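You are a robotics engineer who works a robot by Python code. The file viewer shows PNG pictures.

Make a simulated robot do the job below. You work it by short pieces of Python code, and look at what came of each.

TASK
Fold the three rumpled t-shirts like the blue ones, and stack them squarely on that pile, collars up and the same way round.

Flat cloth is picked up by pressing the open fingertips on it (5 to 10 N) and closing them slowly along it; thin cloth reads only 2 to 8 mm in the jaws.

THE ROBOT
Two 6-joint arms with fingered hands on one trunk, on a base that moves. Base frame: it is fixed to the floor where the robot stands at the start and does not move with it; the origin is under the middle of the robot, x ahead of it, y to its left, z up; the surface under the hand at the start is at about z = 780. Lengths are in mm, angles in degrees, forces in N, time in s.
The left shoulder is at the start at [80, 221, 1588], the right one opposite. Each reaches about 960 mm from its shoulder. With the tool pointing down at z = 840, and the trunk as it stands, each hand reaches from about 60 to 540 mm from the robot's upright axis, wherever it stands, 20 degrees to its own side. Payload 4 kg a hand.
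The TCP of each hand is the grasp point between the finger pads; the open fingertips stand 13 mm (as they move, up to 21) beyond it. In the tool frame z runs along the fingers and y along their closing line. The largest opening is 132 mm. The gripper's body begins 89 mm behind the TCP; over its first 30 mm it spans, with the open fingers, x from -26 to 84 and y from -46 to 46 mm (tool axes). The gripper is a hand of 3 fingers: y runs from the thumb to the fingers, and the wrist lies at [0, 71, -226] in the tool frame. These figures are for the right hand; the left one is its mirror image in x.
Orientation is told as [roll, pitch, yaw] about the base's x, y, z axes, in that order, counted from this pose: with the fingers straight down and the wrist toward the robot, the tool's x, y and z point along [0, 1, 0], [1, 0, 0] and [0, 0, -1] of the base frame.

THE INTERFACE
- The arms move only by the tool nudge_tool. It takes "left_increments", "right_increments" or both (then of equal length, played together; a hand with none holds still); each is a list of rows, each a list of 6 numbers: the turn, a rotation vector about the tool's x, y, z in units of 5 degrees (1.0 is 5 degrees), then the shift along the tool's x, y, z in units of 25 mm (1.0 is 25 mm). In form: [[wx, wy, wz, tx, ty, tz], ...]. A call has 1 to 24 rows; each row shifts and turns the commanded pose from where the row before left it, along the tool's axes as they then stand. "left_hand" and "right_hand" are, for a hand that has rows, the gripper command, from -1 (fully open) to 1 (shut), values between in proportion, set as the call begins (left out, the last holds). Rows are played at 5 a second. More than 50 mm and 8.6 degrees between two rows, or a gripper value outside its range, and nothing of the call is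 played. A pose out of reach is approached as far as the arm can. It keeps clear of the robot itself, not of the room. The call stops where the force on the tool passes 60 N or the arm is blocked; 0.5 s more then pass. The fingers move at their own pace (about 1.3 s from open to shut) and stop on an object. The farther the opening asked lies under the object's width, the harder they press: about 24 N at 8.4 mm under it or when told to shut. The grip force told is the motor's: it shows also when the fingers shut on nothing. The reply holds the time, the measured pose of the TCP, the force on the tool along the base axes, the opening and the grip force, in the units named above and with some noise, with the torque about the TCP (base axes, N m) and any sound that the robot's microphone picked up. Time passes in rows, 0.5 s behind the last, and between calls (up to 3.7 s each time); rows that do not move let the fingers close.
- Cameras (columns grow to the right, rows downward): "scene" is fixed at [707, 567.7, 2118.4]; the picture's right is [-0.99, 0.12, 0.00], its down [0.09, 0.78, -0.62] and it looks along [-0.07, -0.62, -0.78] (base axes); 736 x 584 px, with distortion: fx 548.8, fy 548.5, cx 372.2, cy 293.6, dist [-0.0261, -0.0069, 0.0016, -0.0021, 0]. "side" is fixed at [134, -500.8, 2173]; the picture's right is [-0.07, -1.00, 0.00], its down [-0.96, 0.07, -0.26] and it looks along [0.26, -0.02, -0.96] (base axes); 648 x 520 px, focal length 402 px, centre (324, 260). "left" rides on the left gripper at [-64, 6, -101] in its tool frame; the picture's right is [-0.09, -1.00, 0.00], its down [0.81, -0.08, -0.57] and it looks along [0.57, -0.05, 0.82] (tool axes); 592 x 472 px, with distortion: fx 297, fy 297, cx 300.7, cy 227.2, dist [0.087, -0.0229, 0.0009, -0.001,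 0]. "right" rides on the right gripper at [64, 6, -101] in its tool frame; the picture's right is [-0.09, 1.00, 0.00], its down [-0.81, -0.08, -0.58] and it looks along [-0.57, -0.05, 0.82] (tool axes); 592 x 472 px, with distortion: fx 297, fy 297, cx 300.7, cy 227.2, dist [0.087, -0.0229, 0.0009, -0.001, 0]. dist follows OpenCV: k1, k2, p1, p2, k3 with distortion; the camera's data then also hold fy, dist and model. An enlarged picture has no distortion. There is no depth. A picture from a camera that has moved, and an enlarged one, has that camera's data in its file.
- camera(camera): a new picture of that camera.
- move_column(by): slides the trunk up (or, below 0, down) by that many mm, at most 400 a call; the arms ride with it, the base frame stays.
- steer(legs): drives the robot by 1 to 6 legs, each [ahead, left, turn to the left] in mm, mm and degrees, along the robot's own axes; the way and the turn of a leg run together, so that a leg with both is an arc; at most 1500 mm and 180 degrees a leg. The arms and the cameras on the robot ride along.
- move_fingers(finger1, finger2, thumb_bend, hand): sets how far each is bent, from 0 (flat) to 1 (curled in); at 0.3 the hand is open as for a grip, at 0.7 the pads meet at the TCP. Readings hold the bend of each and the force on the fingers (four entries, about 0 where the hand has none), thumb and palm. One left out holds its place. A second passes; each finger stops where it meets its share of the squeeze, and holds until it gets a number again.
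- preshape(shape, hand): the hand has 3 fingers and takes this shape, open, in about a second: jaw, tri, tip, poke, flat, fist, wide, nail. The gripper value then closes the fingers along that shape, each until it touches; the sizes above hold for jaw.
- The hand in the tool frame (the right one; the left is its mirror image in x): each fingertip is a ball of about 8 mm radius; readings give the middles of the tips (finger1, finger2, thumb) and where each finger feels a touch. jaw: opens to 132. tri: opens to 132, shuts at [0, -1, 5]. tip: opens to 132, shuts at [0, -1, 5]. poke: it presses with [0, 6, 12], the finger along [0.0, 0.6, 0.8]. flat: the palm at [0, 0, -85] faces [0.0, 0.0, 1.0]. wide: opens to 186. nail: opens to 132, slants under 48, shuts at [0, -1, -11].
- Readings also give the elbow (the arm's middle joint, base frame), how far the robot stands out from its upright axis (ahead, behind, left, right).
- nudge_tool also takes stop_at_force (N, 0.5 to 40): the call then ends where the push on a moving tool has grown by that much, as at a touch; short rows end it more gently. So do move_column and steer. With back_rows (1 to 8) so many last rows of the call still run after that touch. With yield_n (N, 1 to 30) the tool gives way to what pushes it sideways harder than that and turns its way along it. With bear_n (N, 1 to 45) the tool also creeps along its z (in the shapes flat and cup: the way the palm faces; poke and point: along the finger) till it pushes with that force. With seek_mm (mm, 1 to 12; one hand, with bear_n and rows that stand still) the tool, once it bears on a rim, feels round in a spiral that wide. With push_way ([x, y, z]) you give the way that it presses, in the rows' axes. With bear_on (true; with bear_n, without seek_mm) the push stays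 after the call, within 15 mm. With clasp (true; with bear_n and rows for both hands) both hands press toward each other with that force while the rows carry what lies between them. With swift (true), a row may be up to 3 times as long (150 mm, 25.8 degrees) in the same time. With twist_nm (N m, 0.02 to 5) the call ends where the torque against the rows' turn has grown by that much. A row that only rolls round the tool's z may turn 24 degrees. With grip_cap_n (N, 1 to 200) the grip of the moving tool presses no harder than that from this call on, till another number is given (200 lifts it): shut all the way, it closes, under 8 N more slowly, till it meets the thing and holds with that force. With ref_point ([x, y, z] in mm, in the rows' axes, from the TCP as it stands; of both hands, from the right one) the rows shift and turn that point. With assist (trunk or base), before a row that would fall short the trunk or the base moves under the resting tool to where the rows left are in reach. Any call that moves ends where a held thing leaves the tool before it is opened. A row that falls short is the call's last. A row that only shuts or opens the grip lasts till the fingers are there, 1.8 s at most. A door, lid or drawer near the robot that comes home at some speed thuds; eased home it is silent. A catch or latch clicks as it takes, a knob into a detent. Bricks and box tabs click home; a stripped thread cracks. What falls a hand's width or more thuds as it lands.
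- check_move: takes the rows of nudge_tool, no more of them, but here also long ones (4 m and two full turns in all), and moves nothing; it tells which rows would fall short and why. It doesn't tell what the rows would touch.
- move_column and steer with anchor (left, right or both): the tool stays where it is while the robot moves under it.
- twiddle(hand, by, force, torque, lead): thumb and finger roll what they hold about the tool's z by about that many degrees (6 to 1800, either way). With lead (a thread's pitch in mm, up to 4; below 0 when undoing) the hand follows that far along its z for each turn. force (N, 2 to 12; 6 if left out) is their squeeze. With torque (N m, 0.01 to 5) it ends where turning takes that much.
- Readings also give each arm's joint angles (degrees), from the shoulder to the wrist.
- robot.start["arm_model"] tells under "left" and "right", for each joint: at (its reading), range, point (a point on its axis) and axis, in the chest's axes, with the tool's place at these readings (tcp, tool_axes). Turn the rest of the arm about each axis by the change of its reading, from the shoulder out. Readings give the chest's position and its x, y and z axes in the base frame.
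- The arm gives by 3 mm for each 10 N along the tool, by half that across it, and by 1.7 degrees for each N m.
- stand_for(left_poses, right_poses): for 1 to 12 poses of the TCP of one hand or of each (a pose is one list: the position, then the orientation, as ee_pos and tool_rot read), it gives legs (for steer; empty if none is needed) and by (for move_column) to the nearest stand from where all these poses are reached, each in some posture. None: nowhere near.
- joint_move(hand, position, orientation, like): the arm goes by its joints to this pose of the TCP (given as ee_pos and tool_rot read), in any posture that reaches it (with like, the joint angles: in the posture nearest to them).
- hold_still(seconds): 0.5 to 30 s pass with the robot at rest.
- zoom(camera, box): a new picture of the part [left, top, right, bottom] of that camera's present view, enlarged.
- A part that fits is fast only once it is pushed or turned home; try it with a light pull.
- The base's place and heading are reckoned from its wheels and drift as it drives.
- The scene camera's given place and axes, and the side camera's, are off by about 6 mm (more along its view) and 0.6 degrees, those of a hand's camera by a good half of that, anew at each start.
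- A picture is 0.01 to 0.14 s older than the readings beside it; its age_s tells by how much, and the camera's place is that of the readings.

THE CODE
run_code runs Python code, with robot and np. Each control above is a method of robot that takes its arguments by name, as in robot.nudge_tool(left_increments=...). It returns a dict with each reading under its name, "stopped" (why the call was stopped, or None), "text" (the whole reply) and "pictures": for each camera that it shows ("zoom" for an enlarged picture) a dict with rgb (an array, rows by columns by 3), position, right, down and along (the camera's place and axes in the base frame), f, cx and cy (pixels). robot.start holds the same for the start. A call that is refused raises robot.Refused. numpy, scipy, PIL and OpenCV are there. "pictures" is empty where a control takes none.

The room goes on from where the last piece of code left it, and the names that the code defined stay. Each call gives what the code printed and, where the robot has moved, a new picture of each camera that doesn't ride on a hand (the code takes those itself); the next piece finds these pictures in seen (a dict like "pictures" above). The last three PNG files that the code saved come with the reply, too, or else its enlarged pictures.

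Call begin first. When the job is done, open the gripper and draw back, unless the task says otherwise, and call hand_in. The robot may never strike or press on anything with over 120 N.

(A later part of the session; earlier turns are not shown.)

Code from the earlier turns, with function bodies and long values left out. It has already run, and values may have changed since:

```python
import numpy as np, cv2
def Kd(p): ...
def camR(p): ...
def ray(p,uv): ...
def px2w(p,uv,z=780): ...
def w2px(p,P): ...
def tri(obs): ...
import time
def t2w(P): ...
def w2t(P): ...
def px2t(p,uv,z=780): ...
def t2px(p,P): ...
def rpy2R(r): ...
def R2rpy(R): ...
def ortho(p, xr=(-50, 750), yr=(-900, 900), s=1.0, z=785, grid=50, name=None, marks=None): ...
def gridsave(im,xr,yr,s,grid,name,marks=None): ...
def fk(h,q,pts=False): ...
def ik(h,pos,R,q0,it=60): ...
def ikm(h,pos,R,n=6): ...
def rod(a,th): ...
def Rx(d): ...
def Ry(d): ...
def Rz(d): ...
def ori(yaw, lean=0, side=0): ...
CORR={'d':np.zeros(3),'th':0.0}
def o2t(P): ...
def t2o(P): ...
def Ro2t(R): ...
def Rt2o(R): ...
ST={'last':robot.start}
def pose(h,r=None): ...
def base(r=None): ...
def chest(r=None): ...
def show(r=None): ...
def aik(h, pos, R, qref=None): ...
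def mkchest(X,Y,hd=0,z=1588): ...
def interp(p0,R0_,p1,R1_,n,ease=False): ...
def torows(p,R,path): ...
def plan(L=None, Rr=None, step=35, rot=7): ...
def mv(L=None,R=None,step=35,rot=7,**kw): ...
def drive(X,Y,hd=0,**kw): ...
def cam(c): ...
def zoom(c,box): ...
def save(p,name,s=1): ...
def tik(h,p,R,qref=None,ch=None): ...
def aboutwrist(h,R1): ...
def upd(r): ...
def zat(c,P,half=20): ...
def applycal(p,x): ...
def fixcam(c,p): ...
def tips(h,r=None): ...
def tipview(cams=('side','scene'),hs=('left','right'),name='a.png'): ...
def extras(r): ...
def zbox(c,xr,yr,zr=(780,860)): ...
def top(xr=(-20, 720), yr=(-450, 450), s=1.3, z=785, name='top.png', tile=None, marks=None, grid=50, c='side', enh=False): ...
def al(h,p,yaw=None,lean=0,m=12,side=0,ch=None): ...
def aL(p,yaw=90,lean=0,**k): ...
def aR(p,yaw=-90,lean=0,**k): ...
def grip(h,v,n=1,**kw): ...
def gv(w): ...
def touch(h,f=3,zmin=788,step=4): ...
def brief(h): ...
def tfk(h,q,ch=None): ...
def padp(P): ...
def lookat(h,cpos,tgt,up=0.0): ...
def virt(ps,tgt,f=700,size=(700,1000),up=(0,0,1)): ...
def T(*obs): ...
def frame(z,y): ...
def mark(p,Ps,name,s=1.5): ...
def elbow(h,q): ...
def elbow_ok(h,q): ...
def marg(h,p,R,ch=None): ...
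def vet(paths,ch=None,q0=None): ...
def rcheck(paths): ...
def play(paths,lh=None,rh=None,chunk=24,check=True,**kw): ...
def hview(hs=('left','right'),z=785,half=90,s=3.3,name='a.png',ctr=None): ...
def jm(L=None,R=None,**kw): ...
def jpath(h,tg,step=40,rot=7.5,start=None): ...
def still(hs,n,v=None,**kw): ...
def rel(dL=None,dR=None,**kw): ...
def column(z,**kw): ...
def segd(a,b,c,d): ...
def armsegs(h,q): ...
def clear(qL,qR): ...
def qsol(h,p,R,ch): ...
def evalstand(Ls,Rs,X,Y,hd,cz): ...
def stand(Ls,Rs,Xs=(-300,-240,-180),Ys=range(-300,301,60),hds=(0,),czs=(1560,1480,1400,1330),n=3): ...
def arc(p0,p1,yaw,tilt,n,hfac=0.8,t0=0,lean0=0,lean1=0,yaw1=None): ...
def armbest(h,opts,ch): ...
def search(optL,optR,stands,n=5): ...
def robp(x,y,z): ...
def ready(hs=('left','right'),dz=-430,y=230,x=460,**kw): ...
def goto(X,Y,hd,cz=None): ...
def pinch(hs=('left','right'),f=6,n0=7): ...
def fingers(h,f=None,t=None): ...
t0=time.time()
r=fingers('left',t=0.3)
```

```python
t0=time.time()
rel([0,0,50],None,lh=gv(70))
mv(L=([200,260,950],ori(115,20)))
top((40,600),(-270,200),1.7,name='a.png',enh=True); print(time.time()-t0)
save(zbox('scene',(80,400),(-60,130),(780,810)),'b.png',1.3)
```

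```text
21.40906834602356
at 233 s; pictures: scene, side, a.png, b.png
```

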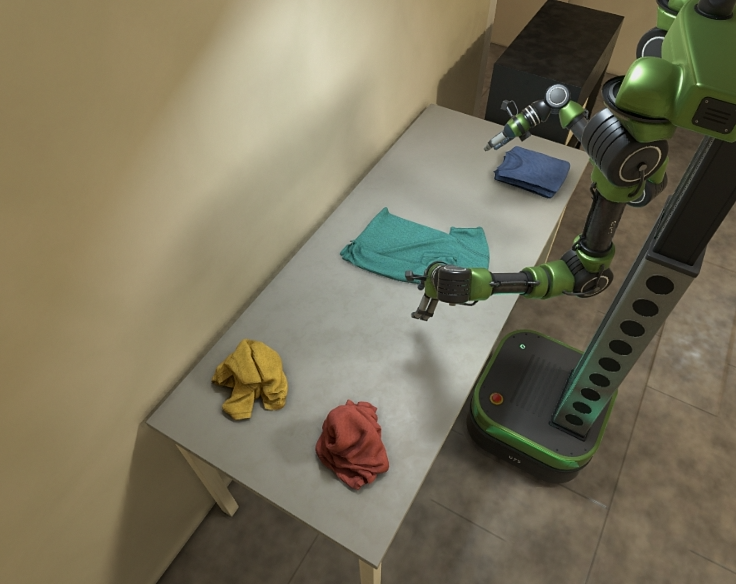

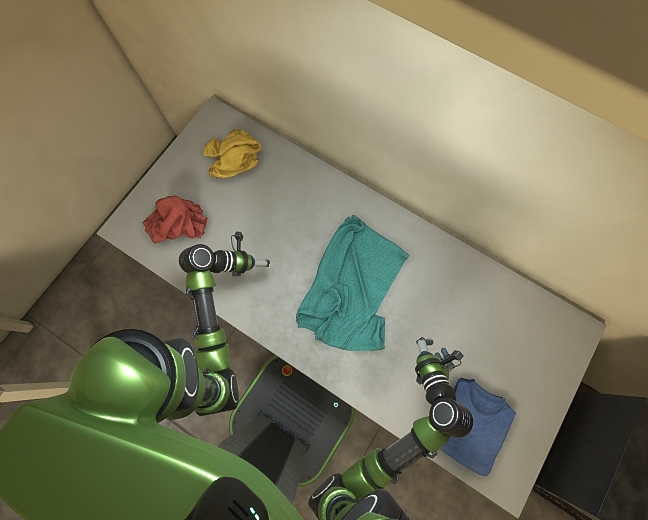

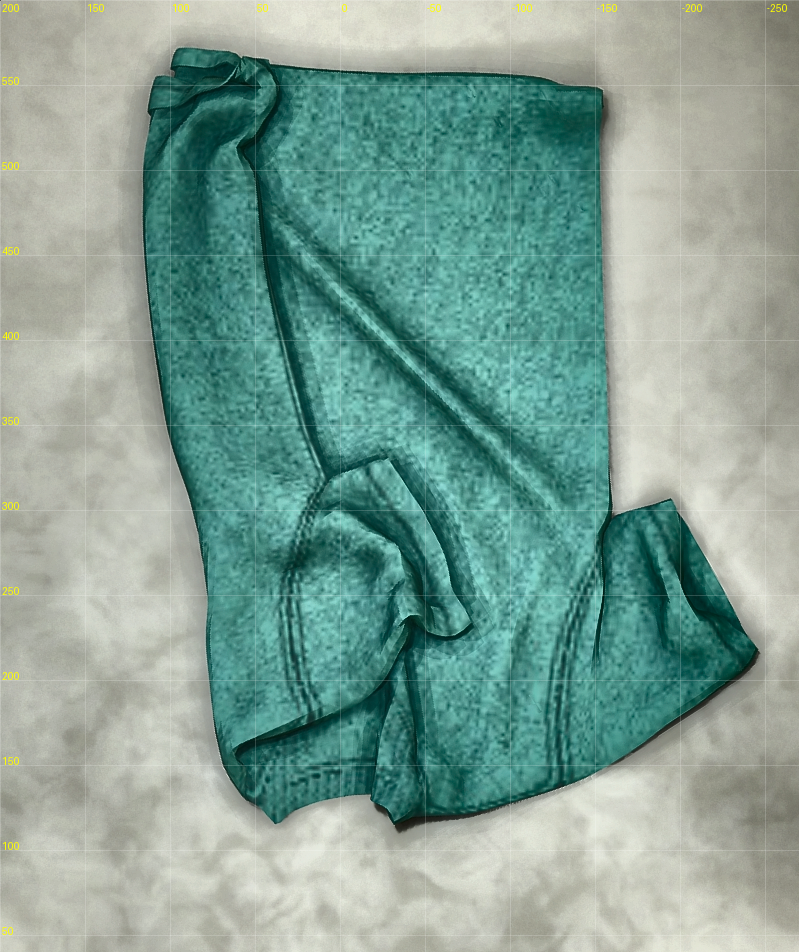

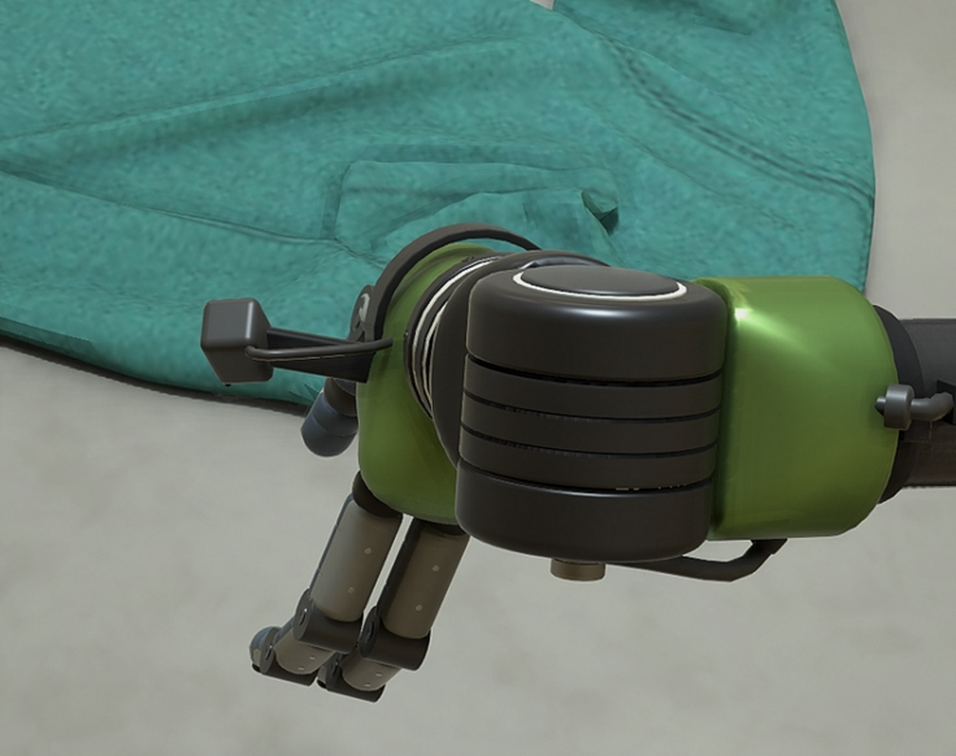

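```python
for h in('left','right'):
    print(h,[(y,int(marg(h,[240,45,797],ori(y)))) for y in(150,160,170,180,-170,-160,-150,0)])
```

```text
left [(150, 23), (160, 7), (170, -5), (180, 11), (-170, 27), (-160, 41), (-150, 52), (0, -4)]
right [(150, 41), (160, 46), (170, 52), (180, 55), (-170, 46), (-160, 33), (-150, 18), (0, -99)]
at 233 s; pictures: none, as the robot has not moved
```

```python
t0=time.time()
jm(R=([245,50,850],ori(-178)),rh=gv(105))
mv(R=([245,50,812],None)); touch('right',3,step=3); brief('right')
still(['right'],3,bear_n=4); brief('right')
p,R=pose('right'); play({'right':interp(p,R,p+[-22,33,0],R,8)},bear_n=4,check=False); brief('right')
rel(None,[0,0,70]); jm(R=([200,-330,950],ori(-115,20)))
top((40,600),(-270,200),1.7,name='a.png',enh=True); print(time.time()-t0)
```

```text
right t 245.5 [245.6  50.9 798. ] F [-0.   0.2  2. ] w 103.8 g 0.2 [0.0, 0.0, 0.0, 0.0, 0.0, 0.0]
    right t 246.5 [245.7  50.3 797.8] F [-0.2  1.   2.8] w 106.4 g 0.1 [0.1, 0.1, 0.0, 0.0, 0.1, 0.0]
    right t 248.8 [222.5  82.3 796.3] F [0.9 0.  3.8] w 104.9 g 0.0 [0.1, 0.1, 0.0, 0.0, 0.1, 0.0]
CHECK right hand would fall short: row 24 (row 24: the arm would meet the robot's body; short by 3.0 mm and 2.0 degrees; the last pose is in reach with the trunk moved by -50.0 mm; with assist the robot looks for a place from which the rows are in reach)
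Traceback (most recent call last):
  File "code66", line 7, in <module>
    rel(None,[0,0,70]); jm(R=([200,-330,950],ori(-115,20)))
                        ~~^^^^^^^^^^^^^^^^^^^^^^^^^^^^^^^^^
  File "code37", line 8, in jm
    return play(padp(P),**kw)
  File "code32", line 39, in play
    if check and not (vet(paths) and rcheck(paths)): raise Exception('vet failed')
                                                     ^^^^^^^^^^^^^^^^^^^^^^^^^^^^^
Exception: vet failed
at 250 s; pictures: scene, side
```

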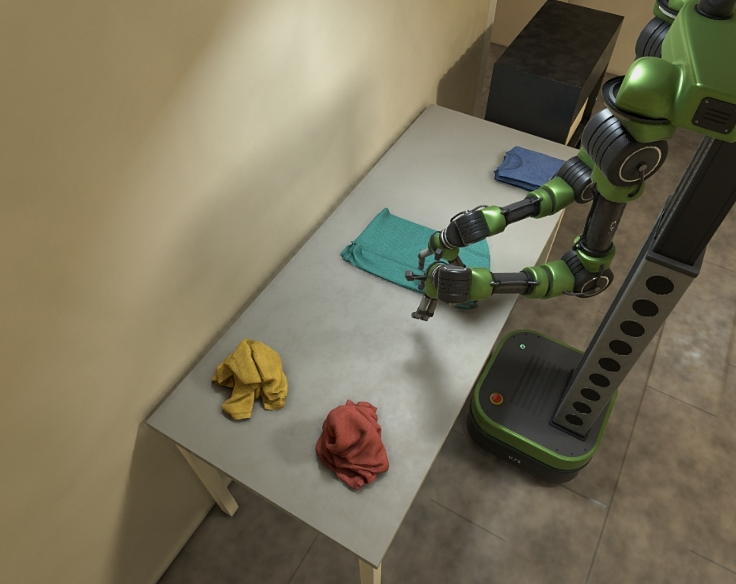

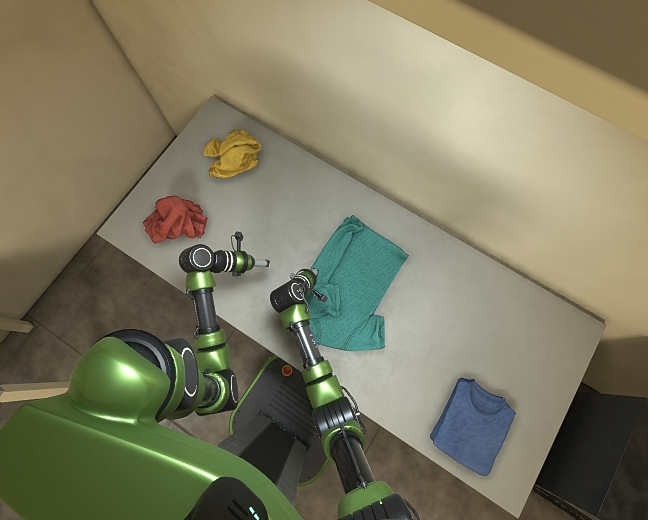

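```python
_vet1=vet
def vet(paths,ch=None,q0=None):
    if not _vet1(paths,ch,q0): return False
    Q={h:np.array(ST['last'][h+'_joint angles']) for h in('left','right')}
    c0=clear(Q['left'],Q['right'])
    for i in range(len(next(iter(paths.values())))):
        for h in paths: Q[h]=tik(h,*paths[h][i],Q[h],ch)[0][0]
        c=clear(Q['left'],Q['right'])
        if c<min(10,c0-3): print('VET arms close row',i,round(c)); return False
    return True
t0=time.time()
ready(('right',))
top((40,600),(-270,200),1.7,name='a.png',enh=True); print(time.time()-t0)
```

```text
26.846960067749023
at 258 s; pictures: scene, side, a.png
```

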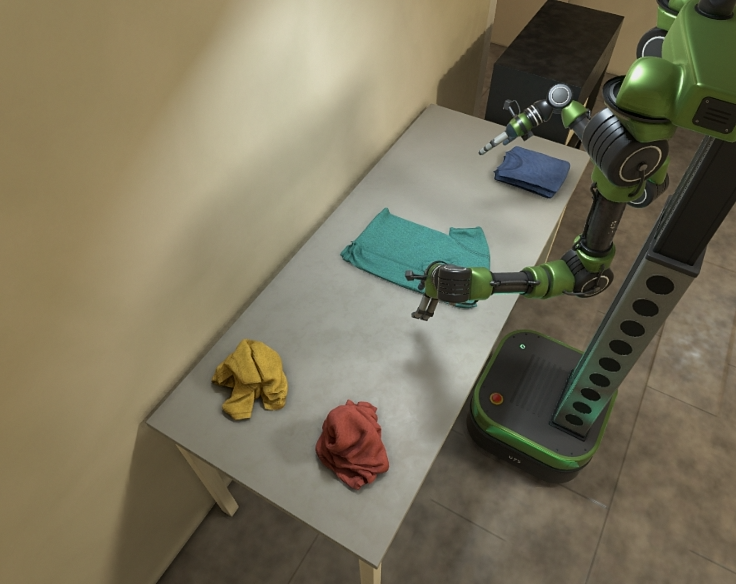

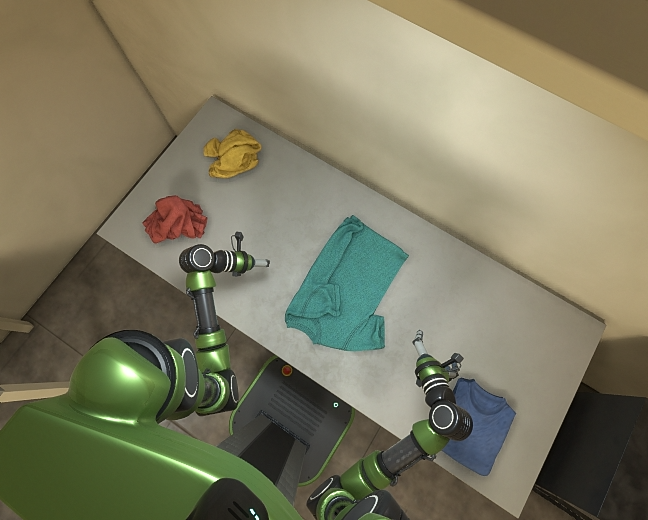

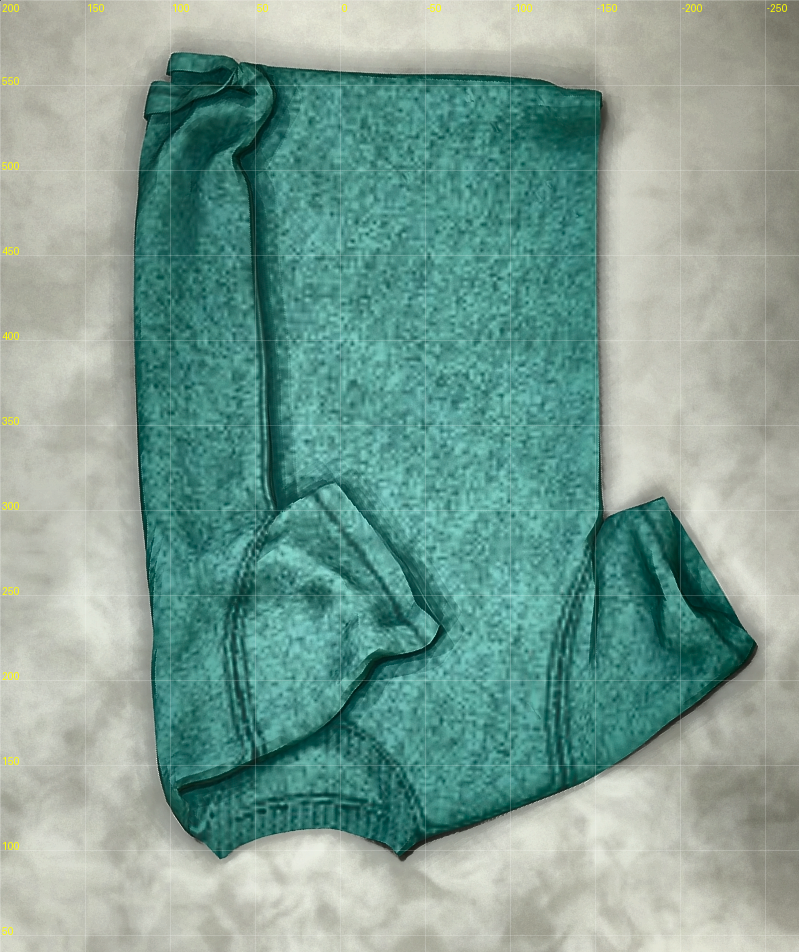

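```python
t0=time.time()
for tn,tf in((-45,-60),):
    oN=[((y,l),arc([218,-228,795],[218,85,825],y,tn,3,lean1=l,yaw1=y1)) for y,y1 in((115,80),(115,100),(-65,-90),(-65,-110)) for l in(0,20,35)]
    oF=[((y,l),arc([535,-145,800],[535,5,825],y,tf,3,lean1=l)) for y in(-90,-110,-70) for l in(0,20)]
    for o in search(oN,oF,[(X,Y,hd,cz) for X in(-220,-150) for Y in range(-400,101,100) for hd in (20,40,55) for cz in(1480,1400)],8): print(o)
print(time.time()-t0)
```

```text
(-10, 23, 18, -20, (115, 35), (-70, 20), (-150, -100, 55, 1480))
(-10, 22, 18, -20, (115, 35), (-70, 20), (-150, -100, 55, 1480))
(-11, 23, 28, -23, (115, 35), (-90, 20), (-150, -100, 55, 1480))
(-11, 22, 28, -23, (115, 35), (-90, 20), (-150, -100, 55, 1480))
(-13, 24, 3, -27, (115, 35), (-110, 20), (-220, -200, 55, 1400))
(-13, 10, 3, -27, (115, 35), (-110, 20), (-220, -200, 55, 1400))
(-13, 20, 13, -26, (115, 35), (-70, 20), (-150, -200, 55, 1400))
(-13, 13, 13, -26, (115, 20), (-70, 20), (-150, -200, 55, 1400))
8.320719003677368
at 258 s; pictures: none, as the robot has not moved
```

```python
t0=time.time()
for tn,tf in((-35,-45),):
    oN=[((y,y1,l),arc([218,-228,795],[218,85,815],y,tn,3,lean0=l0,lean1=l,yaw1=y1,hfac=0.72)) for y,y1 in((115,100),(130,115)) for l0,l in((0,20),(0,35))]
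    oF=[((y,l),arc([535,-145,800],[535,5,815],y,tf,3,lean1=l)) for y in(-90,-70) for l in(0,20)]
    for o in search(oN,oF,[(X,Y,hd,cz) for X in(-220,-150) for Y in range(-400,1,70) for hd in (25,40,55) for cz in(1520,1450)],8): print(o)
print(time.time()-t0)
```

```text
(14, 20, 19, 29, (115, 100, 35), (-90, 20), (-150, -260, 55, 1450))
(12, 27, 19, 24, (130, 115, 35), (-90, 20), (-150, -260, 55, 1450))
(12, 16, 19, 24, (130, 115, 20), (-90, 20), (-150, -260, 55, 1450))
(11, 11, 26, 29, (130, 115, 35), (-70, 20), (-150, -120, 55, 1520))
(10, 11, 36, 21, (130, 115, 35), (-90, 20), (-150, -120, 55, 1520))
(5, 20, 14, 11, (130, 115, 35), (-90, 20), (-220, -190, 55, 1450))
(5, 24, 5, 24, (115, 100, 35), (-90, 20), (-150, -190, 40, 1450))
(5, 22, 5, 19, (130, 115, 20), (-90, 20), (-150, -190, 40, 1450))
3.874413013458252
at 258 s; pictures: none, as the robot has not moved
```

```python
def armsegs(h,q):
    p,R,P,A=fk(h,q,True); sx=1 if h=='right' else -1
    return [(P[1],P[3],48),(P[3],P[3],62),(P[3],P[5],42),(P[5],P[5],54),(P[5],p-R[:,2]*110,42),(p-R[:,2]*100,p,25),(p+R@[sx*20,6,-110],p+R@[sx*70,6,-105],16)]
N=arc([228,-230,795],[228,50,815],122,-35,6,lean1=30,yaw1=108,hfac=0.72); F=arc([530,-143,795],[530,-25,815],-90,-42,6,lean1=18)
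res=[(evalstand(N,F,X,Y,hd,cz),(X,Y,hd,cz)) for X in(-150,-190) for Y in(-300,-240,-180,-120) for hd in(40,48,55) for cz in(1450,1490)]
res.sort(key=lambda r:-min(r[0][0],r[0][1]/2)); print(res[:4])
t0=time.time()
ready(); goto(*res[0][1]); 
jm(L=(N[0][0]+[0,0,60],N[0][1]),R=(F[0][0]+[0,0,60],F[0][1]),lh=gv(28),rh=gv(30)); show(); print(time.time()-t0)
hview()
```

```text
[((np.float64(17.78906793805747), np.float64(42.37972550327248)), (-150, -180, 40, 1490)), ((np.float64(27.173695904557917), np.float64(29.484859621012987)), (-150, -240, 48, 1450)), ((np.float64(13.69859507336497), np.float64(50.13976462687572)), (-150, -300, 55, 1450)), ((np.float64(16.409244726519248), np.float64(27.010299360445032)), (-190, -180, 48, 1490))]
VET arms close row 17 2
Traceback (most recent call last):
  File "code70", line 10, in <module>
    jm(L=(N[0][0]+[0,0,60],N[0][1]),R=(F[0][0]+[0,0,60],F[0][1]),lh=gv(28),rh=gv(30)); show(); print(time.time()-t0)
    ~~^^^^^^^^^^^^^^^^^^^^^^^^^^^^^^^^^^^^^^^^^^^^^^^^^^^^^^^^^^^^^^^^^^^^^^^^^^^^^^^
  File "code37", line 8, in jm
    return play(padp(P),**kw)
  File "code32", line 39, in play
    if check and not (vet(paths) and rcheck(paths)): raise Exception('vet failed')
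                                                     ^^^^^^^^^^^^^^^^^^^^^^^^^^^^^
Exception: vet failed
at 264 s; pictures: scene, side
```

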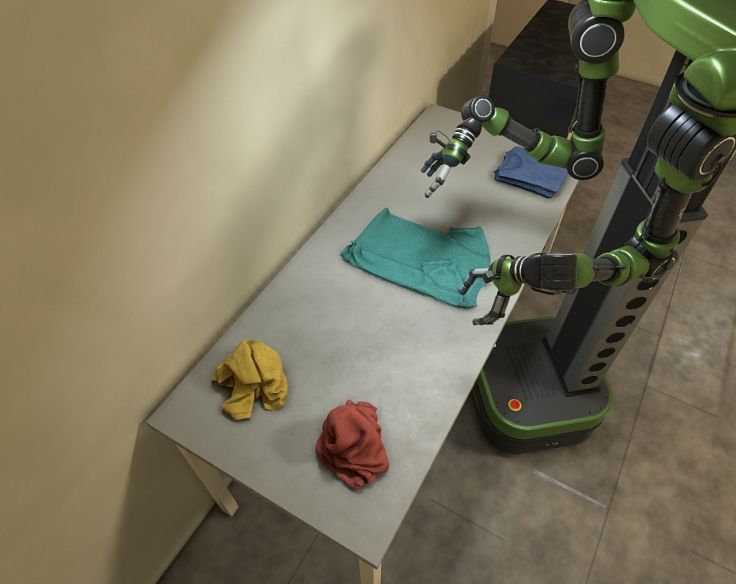

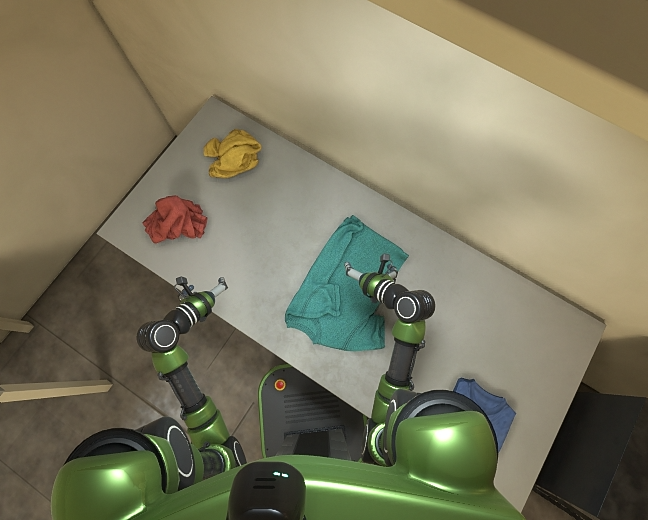

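```python
t0=time.time()
NH=[(N[0][0]+[0,0,40],N[0][1])]+N; FH=[(F[0][0]+[0,0,40],F[0][1])]+F
res=[(evalstand(NH,FH,X,Y,hd,cz),(X,Y,hd,cz)) for X in(-150,) for Y in(-270,-240,-210,-180) for hd in(30,35,40,45) for cz in(1450,1490)]
res.sort(key=lambda r:-min(r[0][0],r[0][1]/2)); print(res[:4])
goto(*res[0][1]); 
jm(L=NH[0],R=FH[0],lh=gv(28),rh=gv(30)); show(); print(time.time()-t0)
hview()
```

```text
[((np.float64(26.845671935916684), np.float64(20.885269095814607)), (-150, -240, 45, 1450)), ((np.float64(16.181492767865237), np.float64(18.313289395120847)), (-150, -210, 45, 1490)), ((np.float64(17.78906793805747), np.float64(12.783104139706069)), (-150, -180, 40, 1490)), ((np.float64(29.497376649358714), np.float64(12.58789256380419)), (-150, -210, 40, 1450))]
t=272.0 stopped: None base [-151.8 -237.5   45.1] chestz 1450.4
  left [ 228.4 -232.5  831.5] rpy [ -0.  -0. 122.] F [-0.3 -0.1 -0.1] w 27.5 g 0.2 q [-63  12  78  28 -61 133]
  right [ 529.  -143.5  834.5] rpy [ -0.   0. -90.] F [-0.2 -0.3 -0.5] w 30.2 g 0.0 q [ 30  16  74  39 -80 101]
10.206963777542114
at 272 s; pictures: scene, side, a.png
```

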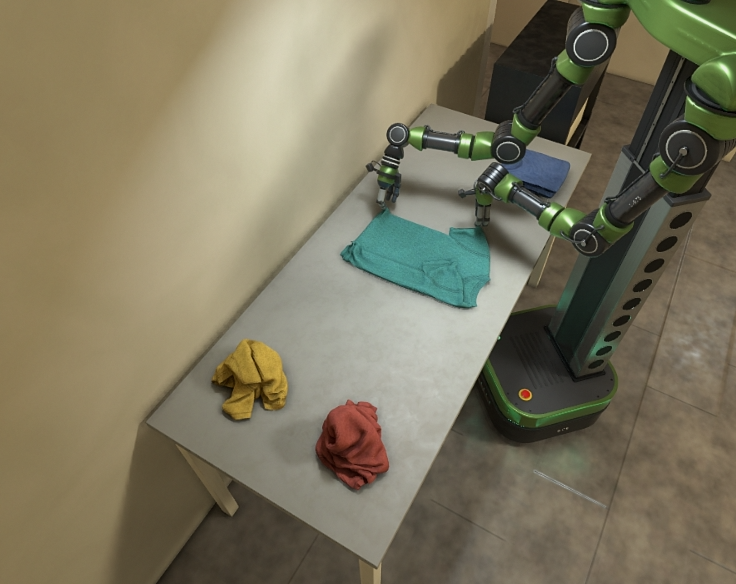

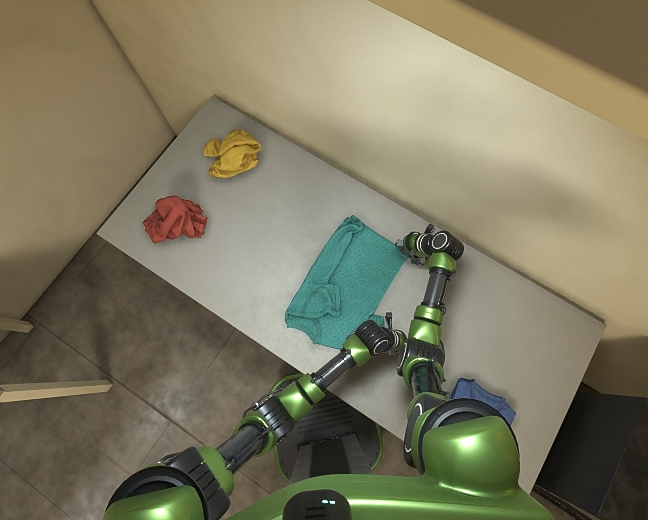

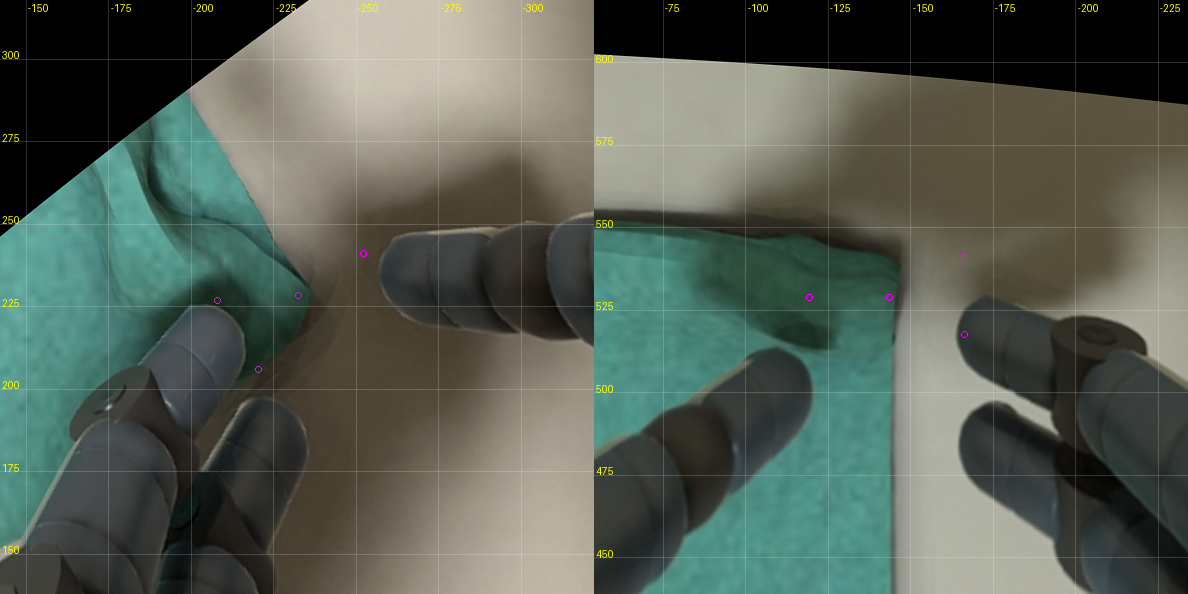

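```python
CORR['d']=CORR['d']+[-4,-7.5,0]
t0=time.time()
mv(L=([232,-232,800],None),R=([524,-145,801],None),step=20)
pinch()
pL=pose('left')[0]; pR=pose('right')[0]
AL=arc(pL,[230,42,815],122,-35,18,lean1=30,yaw1=108,hfac=0.72)
AR=arc(pR,[526,-26,814],-90,-42,18,lean1=18)
play({'left':AL[1:],'right':AR[1:]}); show(); print(time.time()-t0)
top((40,600),(-200,200),1.4,name='a.png',enh=True)
save(np.hstack([cam('left')['rgb'],cam('right')['rgb']]),'b.png')
```

```text
left t 274.8 [ 230.4 -231.5  794.9] F [-0.3  0.7  5.9] w 27.6 g 0.0 [0.0, 0.1, 0.0, 0.0, 0.0, 0.0]
    right t 274.8 [ 524.4 -142.9  795.8] F [-0.8  0.7  6.3] w 29.7 g 0.1 [0.0, 0.1, 0.0, 0.1, 0.0, 0.0]
    left t 277.2 [ 230.4 -231.   794.6] F [0.8 1.6 4. ] w 0.2 g 23.7 [0.1, 0.0, 0.1, 0.1, 0.0, 0.0]
    right t 277.2 [ 524.4 -142.5  795.3] F [-0.9  1.2  4.9] w 0.3 g 24.1 [0.0, 0.0, 0.1, 0.0, 0.0, 0.0]
t=282.3 stopped: None base [-155.8 -245.    45.1] chestz 1450.2
  left [232.   42.8 814.1] rpy [-16.  42. 111.] F [-0.   0.4  0.2] w 0.2 g 24.1 q [-11  13  54  84 -88  55]
  right [524.3 -26.3 810.9] rpy [ 18. -42. -91.] F [ 0.5 -0.9  0.4] w 0.3 g 24.0 q [ -1  40  27 -13 -59 131]
179.875962972641
at 286 s; pictures: scene, side, a.png, b.png
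```

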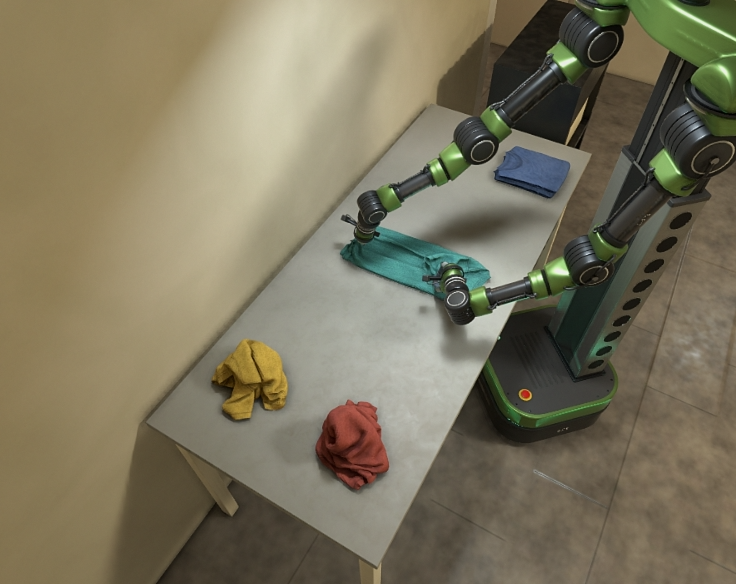

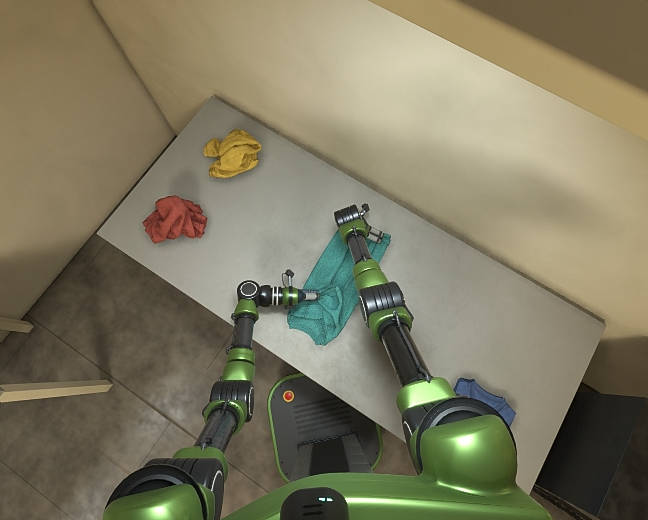

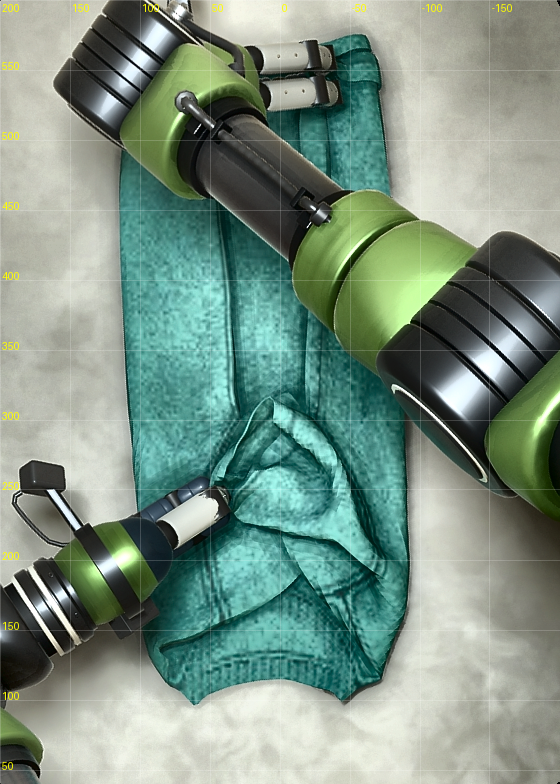

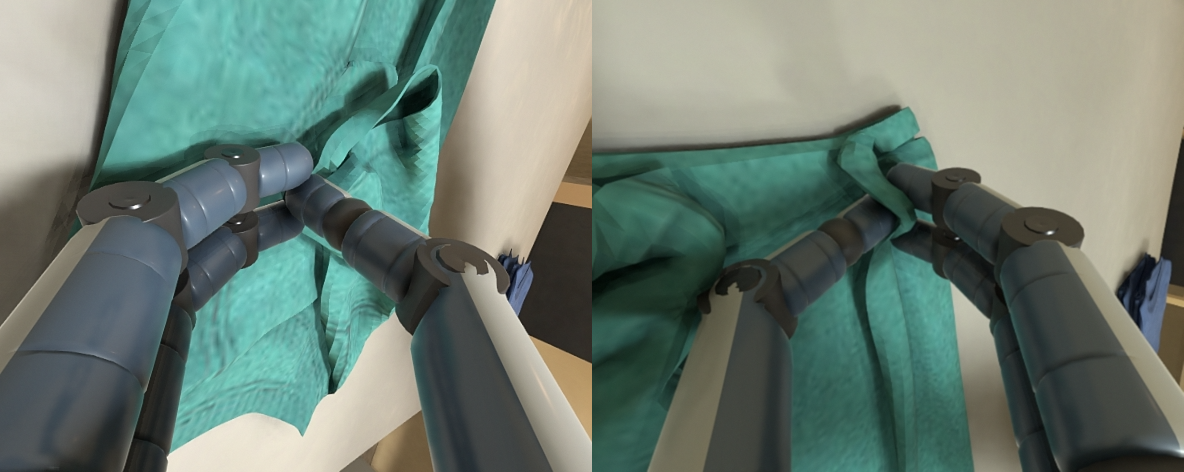

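```python
for y in(100,90,80,70,60):
    print(y,[[int(qsol('left',[225,55,818],Rx(t)@ori(y,l),None)[1]) for l in(20,35,50)] for t in(-15,-35)])
```

```text
100 [[25, 32, 37], [17, 23, 27]]
90 [[20, 28, 34], [13, 19, 24]]
80 [[16, 24, 32], [9, 15, 22]]
70 [[12, 21, 30], [7, 13, 20]]
60 [[9, 18, 28], [5, 11, 19]]
at 286 s; pictures: none, as the robot has not moved
```

```python
t0=time.time()
mv(L=[([228,5,875],Rx(-28)@ori(100,32)),([222,-45,912],Rx(-20)@ori(85,35)),([220,10,885],Rx(-28)@ori(72,38)),([220,45,850],Rx(-32)@ori(68,40)),([220,56,820],Rx(-35)@ori(68,40))],step=22); show(); print(time.time()-t0)
top((80,380),(-130,130),2.6,name='a.png',enh=True)
save(zbox('scene',(90,340),(-100,110),(780,830)),'b.png',1.2)
```

```text
t=291.3 stopped: None base [-155.8 -245.    45.1] chestz 1450.2
  left [218.3  55.8 820.6] rpy [-49.  20.  72.] F [ 0.4  0.1 -0.7] w 0.2 g 23.9 q [  -9   13   56   69 -101   18]
  right [526.9 -25.6 812. ] rpy [ 18. -42. -91.] F [-0.4 -0.3  0.9] w 0.3 g 24.4 q [ -1  40  26 -13 -58 131]
129.20335459709167
at 291 s; pictures: scene, side, a.png, b.png
```

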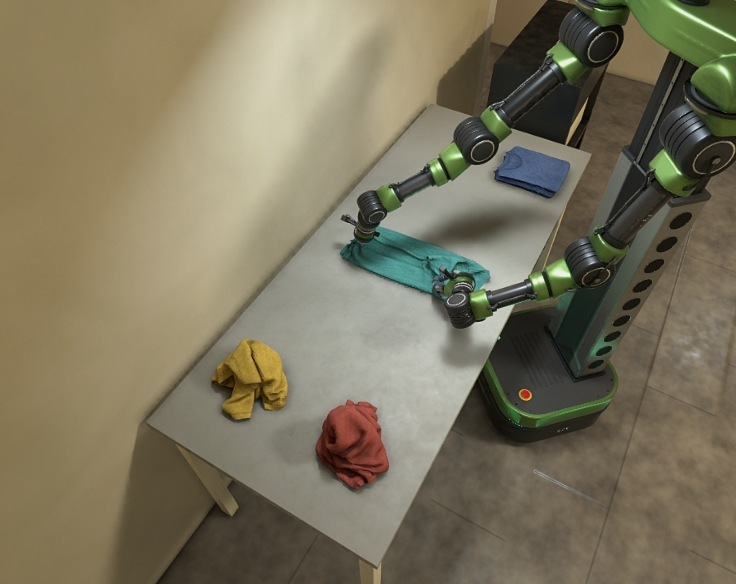

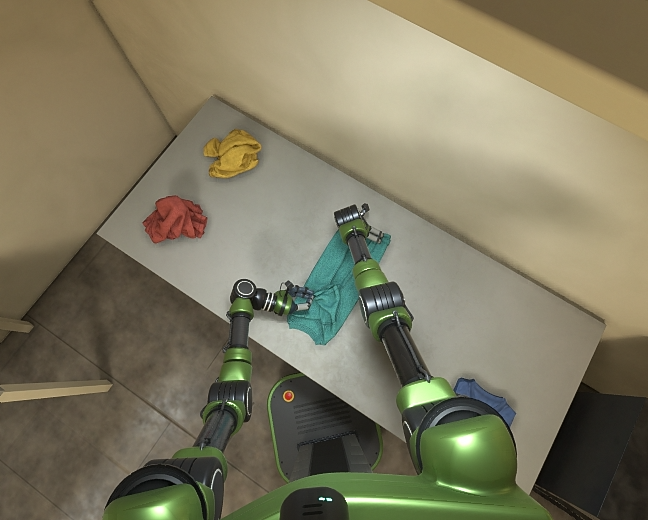

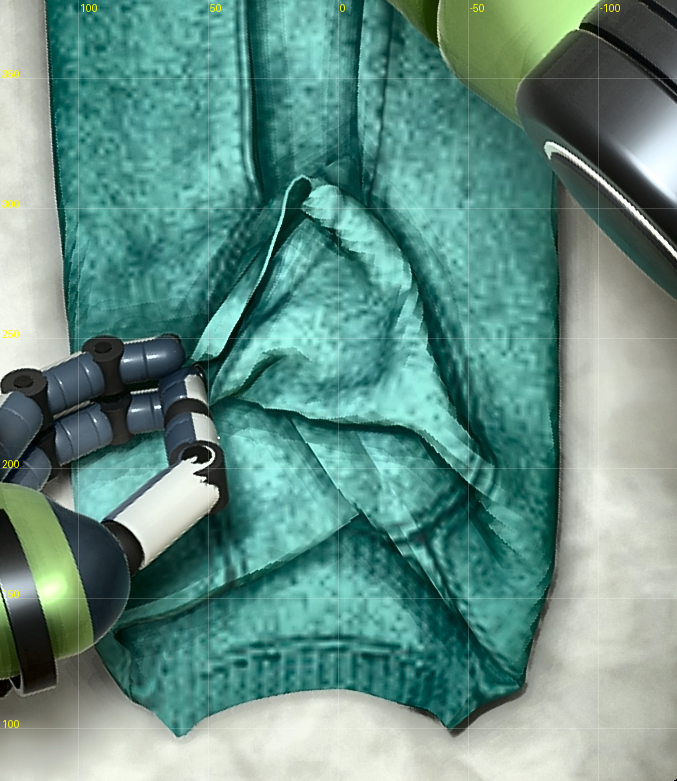

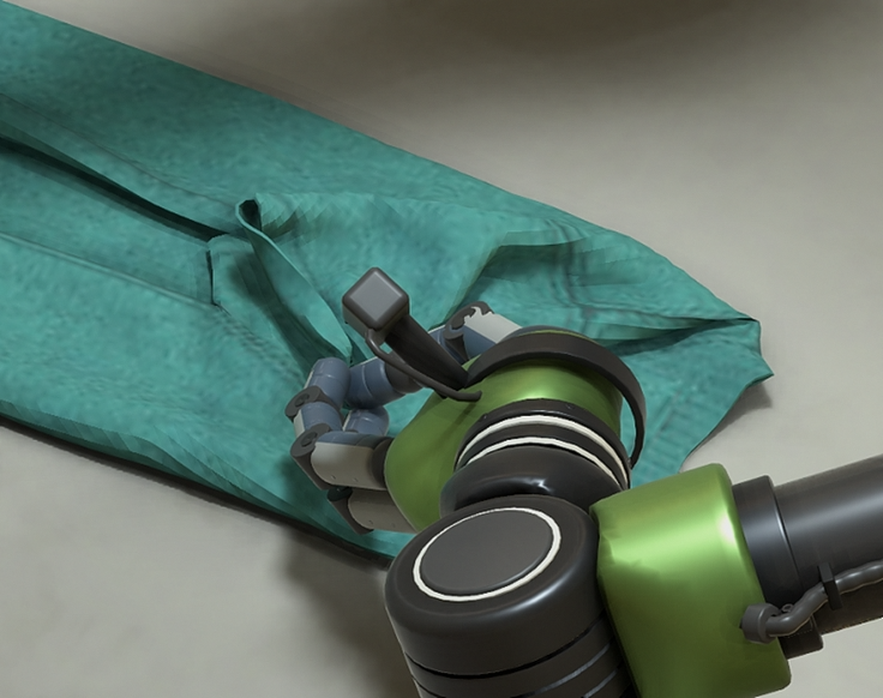

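```python
t0=time.time()
grip(['left','right'],gv(20))
mv(L=[(pose('left')[0]+[0,30,10],None),(pose('left')[0]+[0,40,80],None)],R=[(pose('right')[0]+[-10,25,12],None),(pose('right')[0]+[-30,20,85],None)],step=25)
ready(); goto(-330,0,0,1480); show()
top((60,600),(-150,170),1.9,name='a.png',enh=True); print(time.time()-t0)
save(zbox('scene',(90,570),(-100,110),(780,830)),'b.png',1.4)
```

```text
t=303.4 stopped: None base [-324.3   -5.9    0.4] chestz 1477.8
  left [ 134.9  229.3 1048.8] rpy [-34.   9. 102.] F [-0.5  0.1  0.2] w 20.6 g 0.0 q [ 19 -18 133  51 -85  83]
  right [ 136.8 -231.4 1049.2] rpy [  34.    9. -102.] F [-0.2 -0.   0.3] w 21.0 g 0.0 q [ 18 -18 134  50 -85  84]
54.291255235672
at 303 s; pictures: scene, side, a.png, b.png
```

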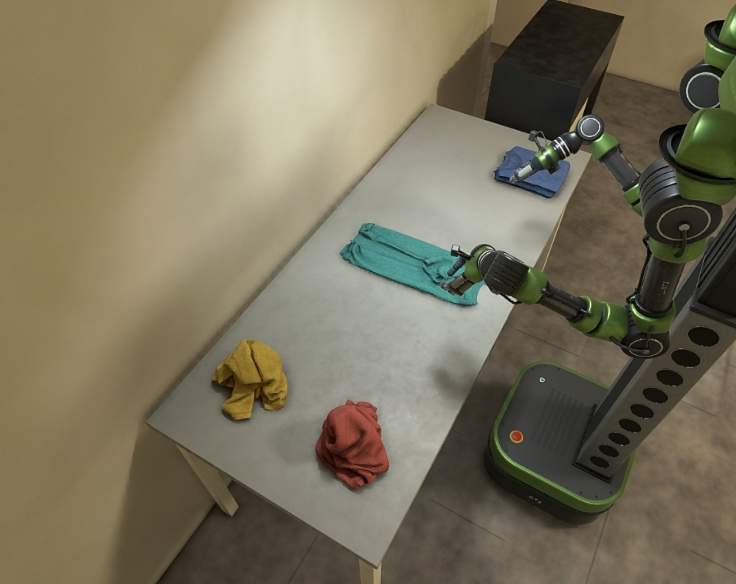

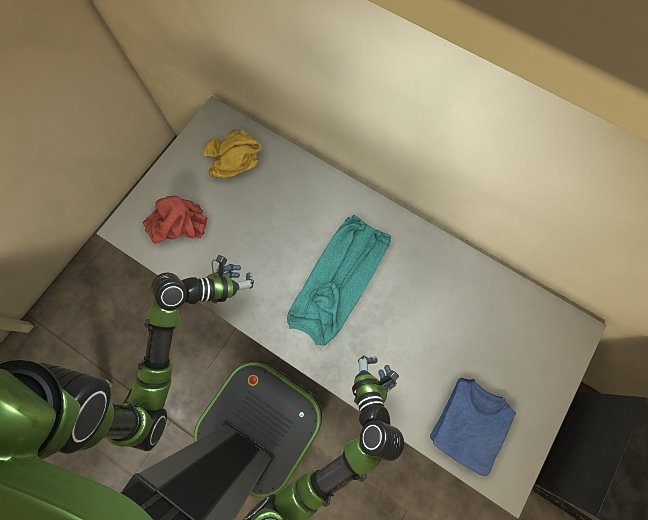

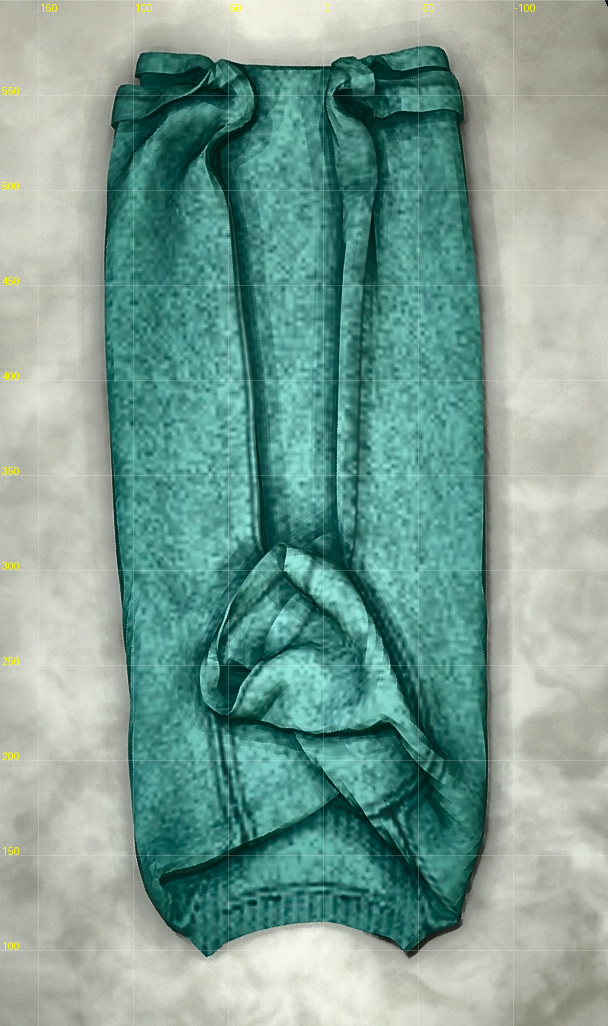

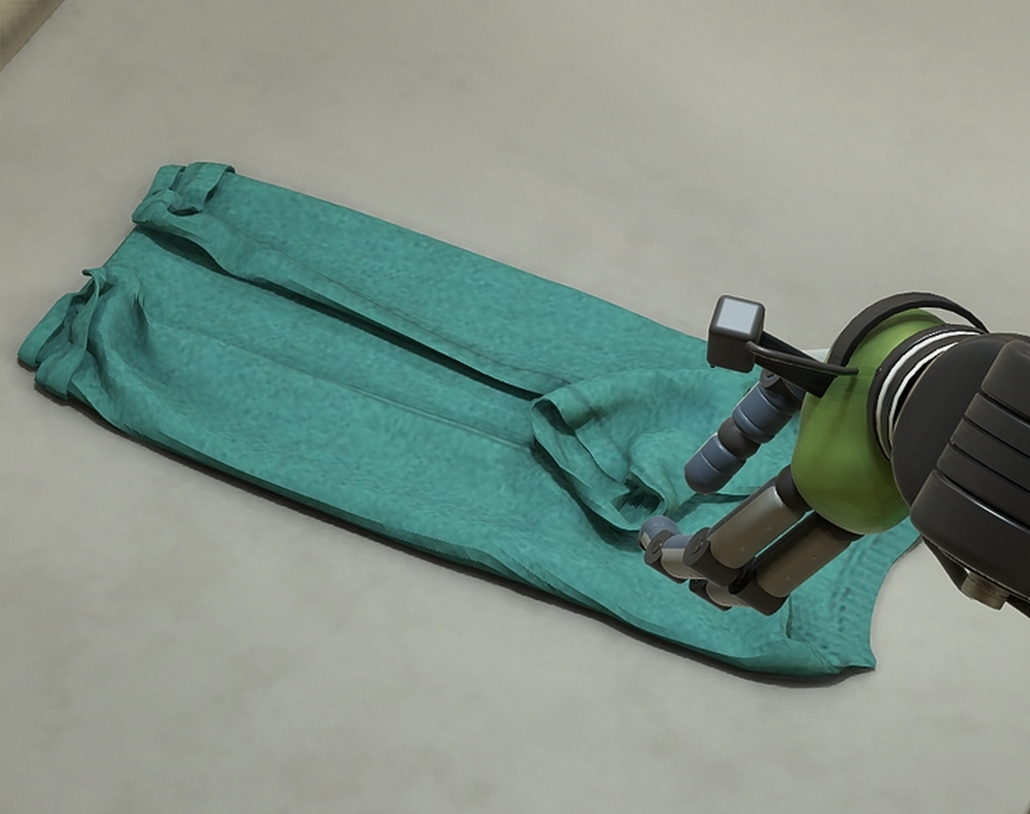

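```python
def pat(h,xy,R=None,f=6,z0=835,zup=840):
    a={'L' if h=='left' else 'R':[([xy[0],xy[1],z0],R),([xy[0],xy[1],812],R)]}
    mv(**a,step=30,check=False); touch(h,f,zmin=794,step=4); brief(h)
    p,_=pose(h); mv(**{'L' if h=='left' else 'R':([p[0],p[1],zup],None)},check=False)
t0=time.time()
goto(-200,-60,0,1380)
jm(L=([275,15,860],ori(120)),lh=gv(30))
pat('left',(285,5)); pat('left',(240,10)); 
mv(L=([520,62,850],ori(140)))
pat('left',(535,62))
mv(L=([400,260,950],ori(115,25)))
top((60,600),(-150,170),1.9,name='a.png',enh=True); print(time.time()-t0)
save(zbox('scene',(90,570),(-100,110),(780,830)),'b.png',1.4)
```

```text
left t 311.8 [285.4   5.2 799.5] F [-0.9 -0.9  2.4] w 30.7 g 0.0 [0.0, 0.0, 0.0, 0.1, 0.0, 0.0]
    left t 315.7 [239.2   9.7 800.9] F [0.  0.3 2.2] w 29.7 g 0.0 [0.1, 0.0, 0.0, 0.1, 0.0, 0.0]
    left t 321.6 [536.8  61.3 799.1] F [-1.1  0.   2.6] w 29.6 g 0.1 [0.0, 0.0, 0.0, 0.0, 0.0, 0.0]
117.14068078994751
at 325 s; pictures: scene, side, a.png, b.png
```

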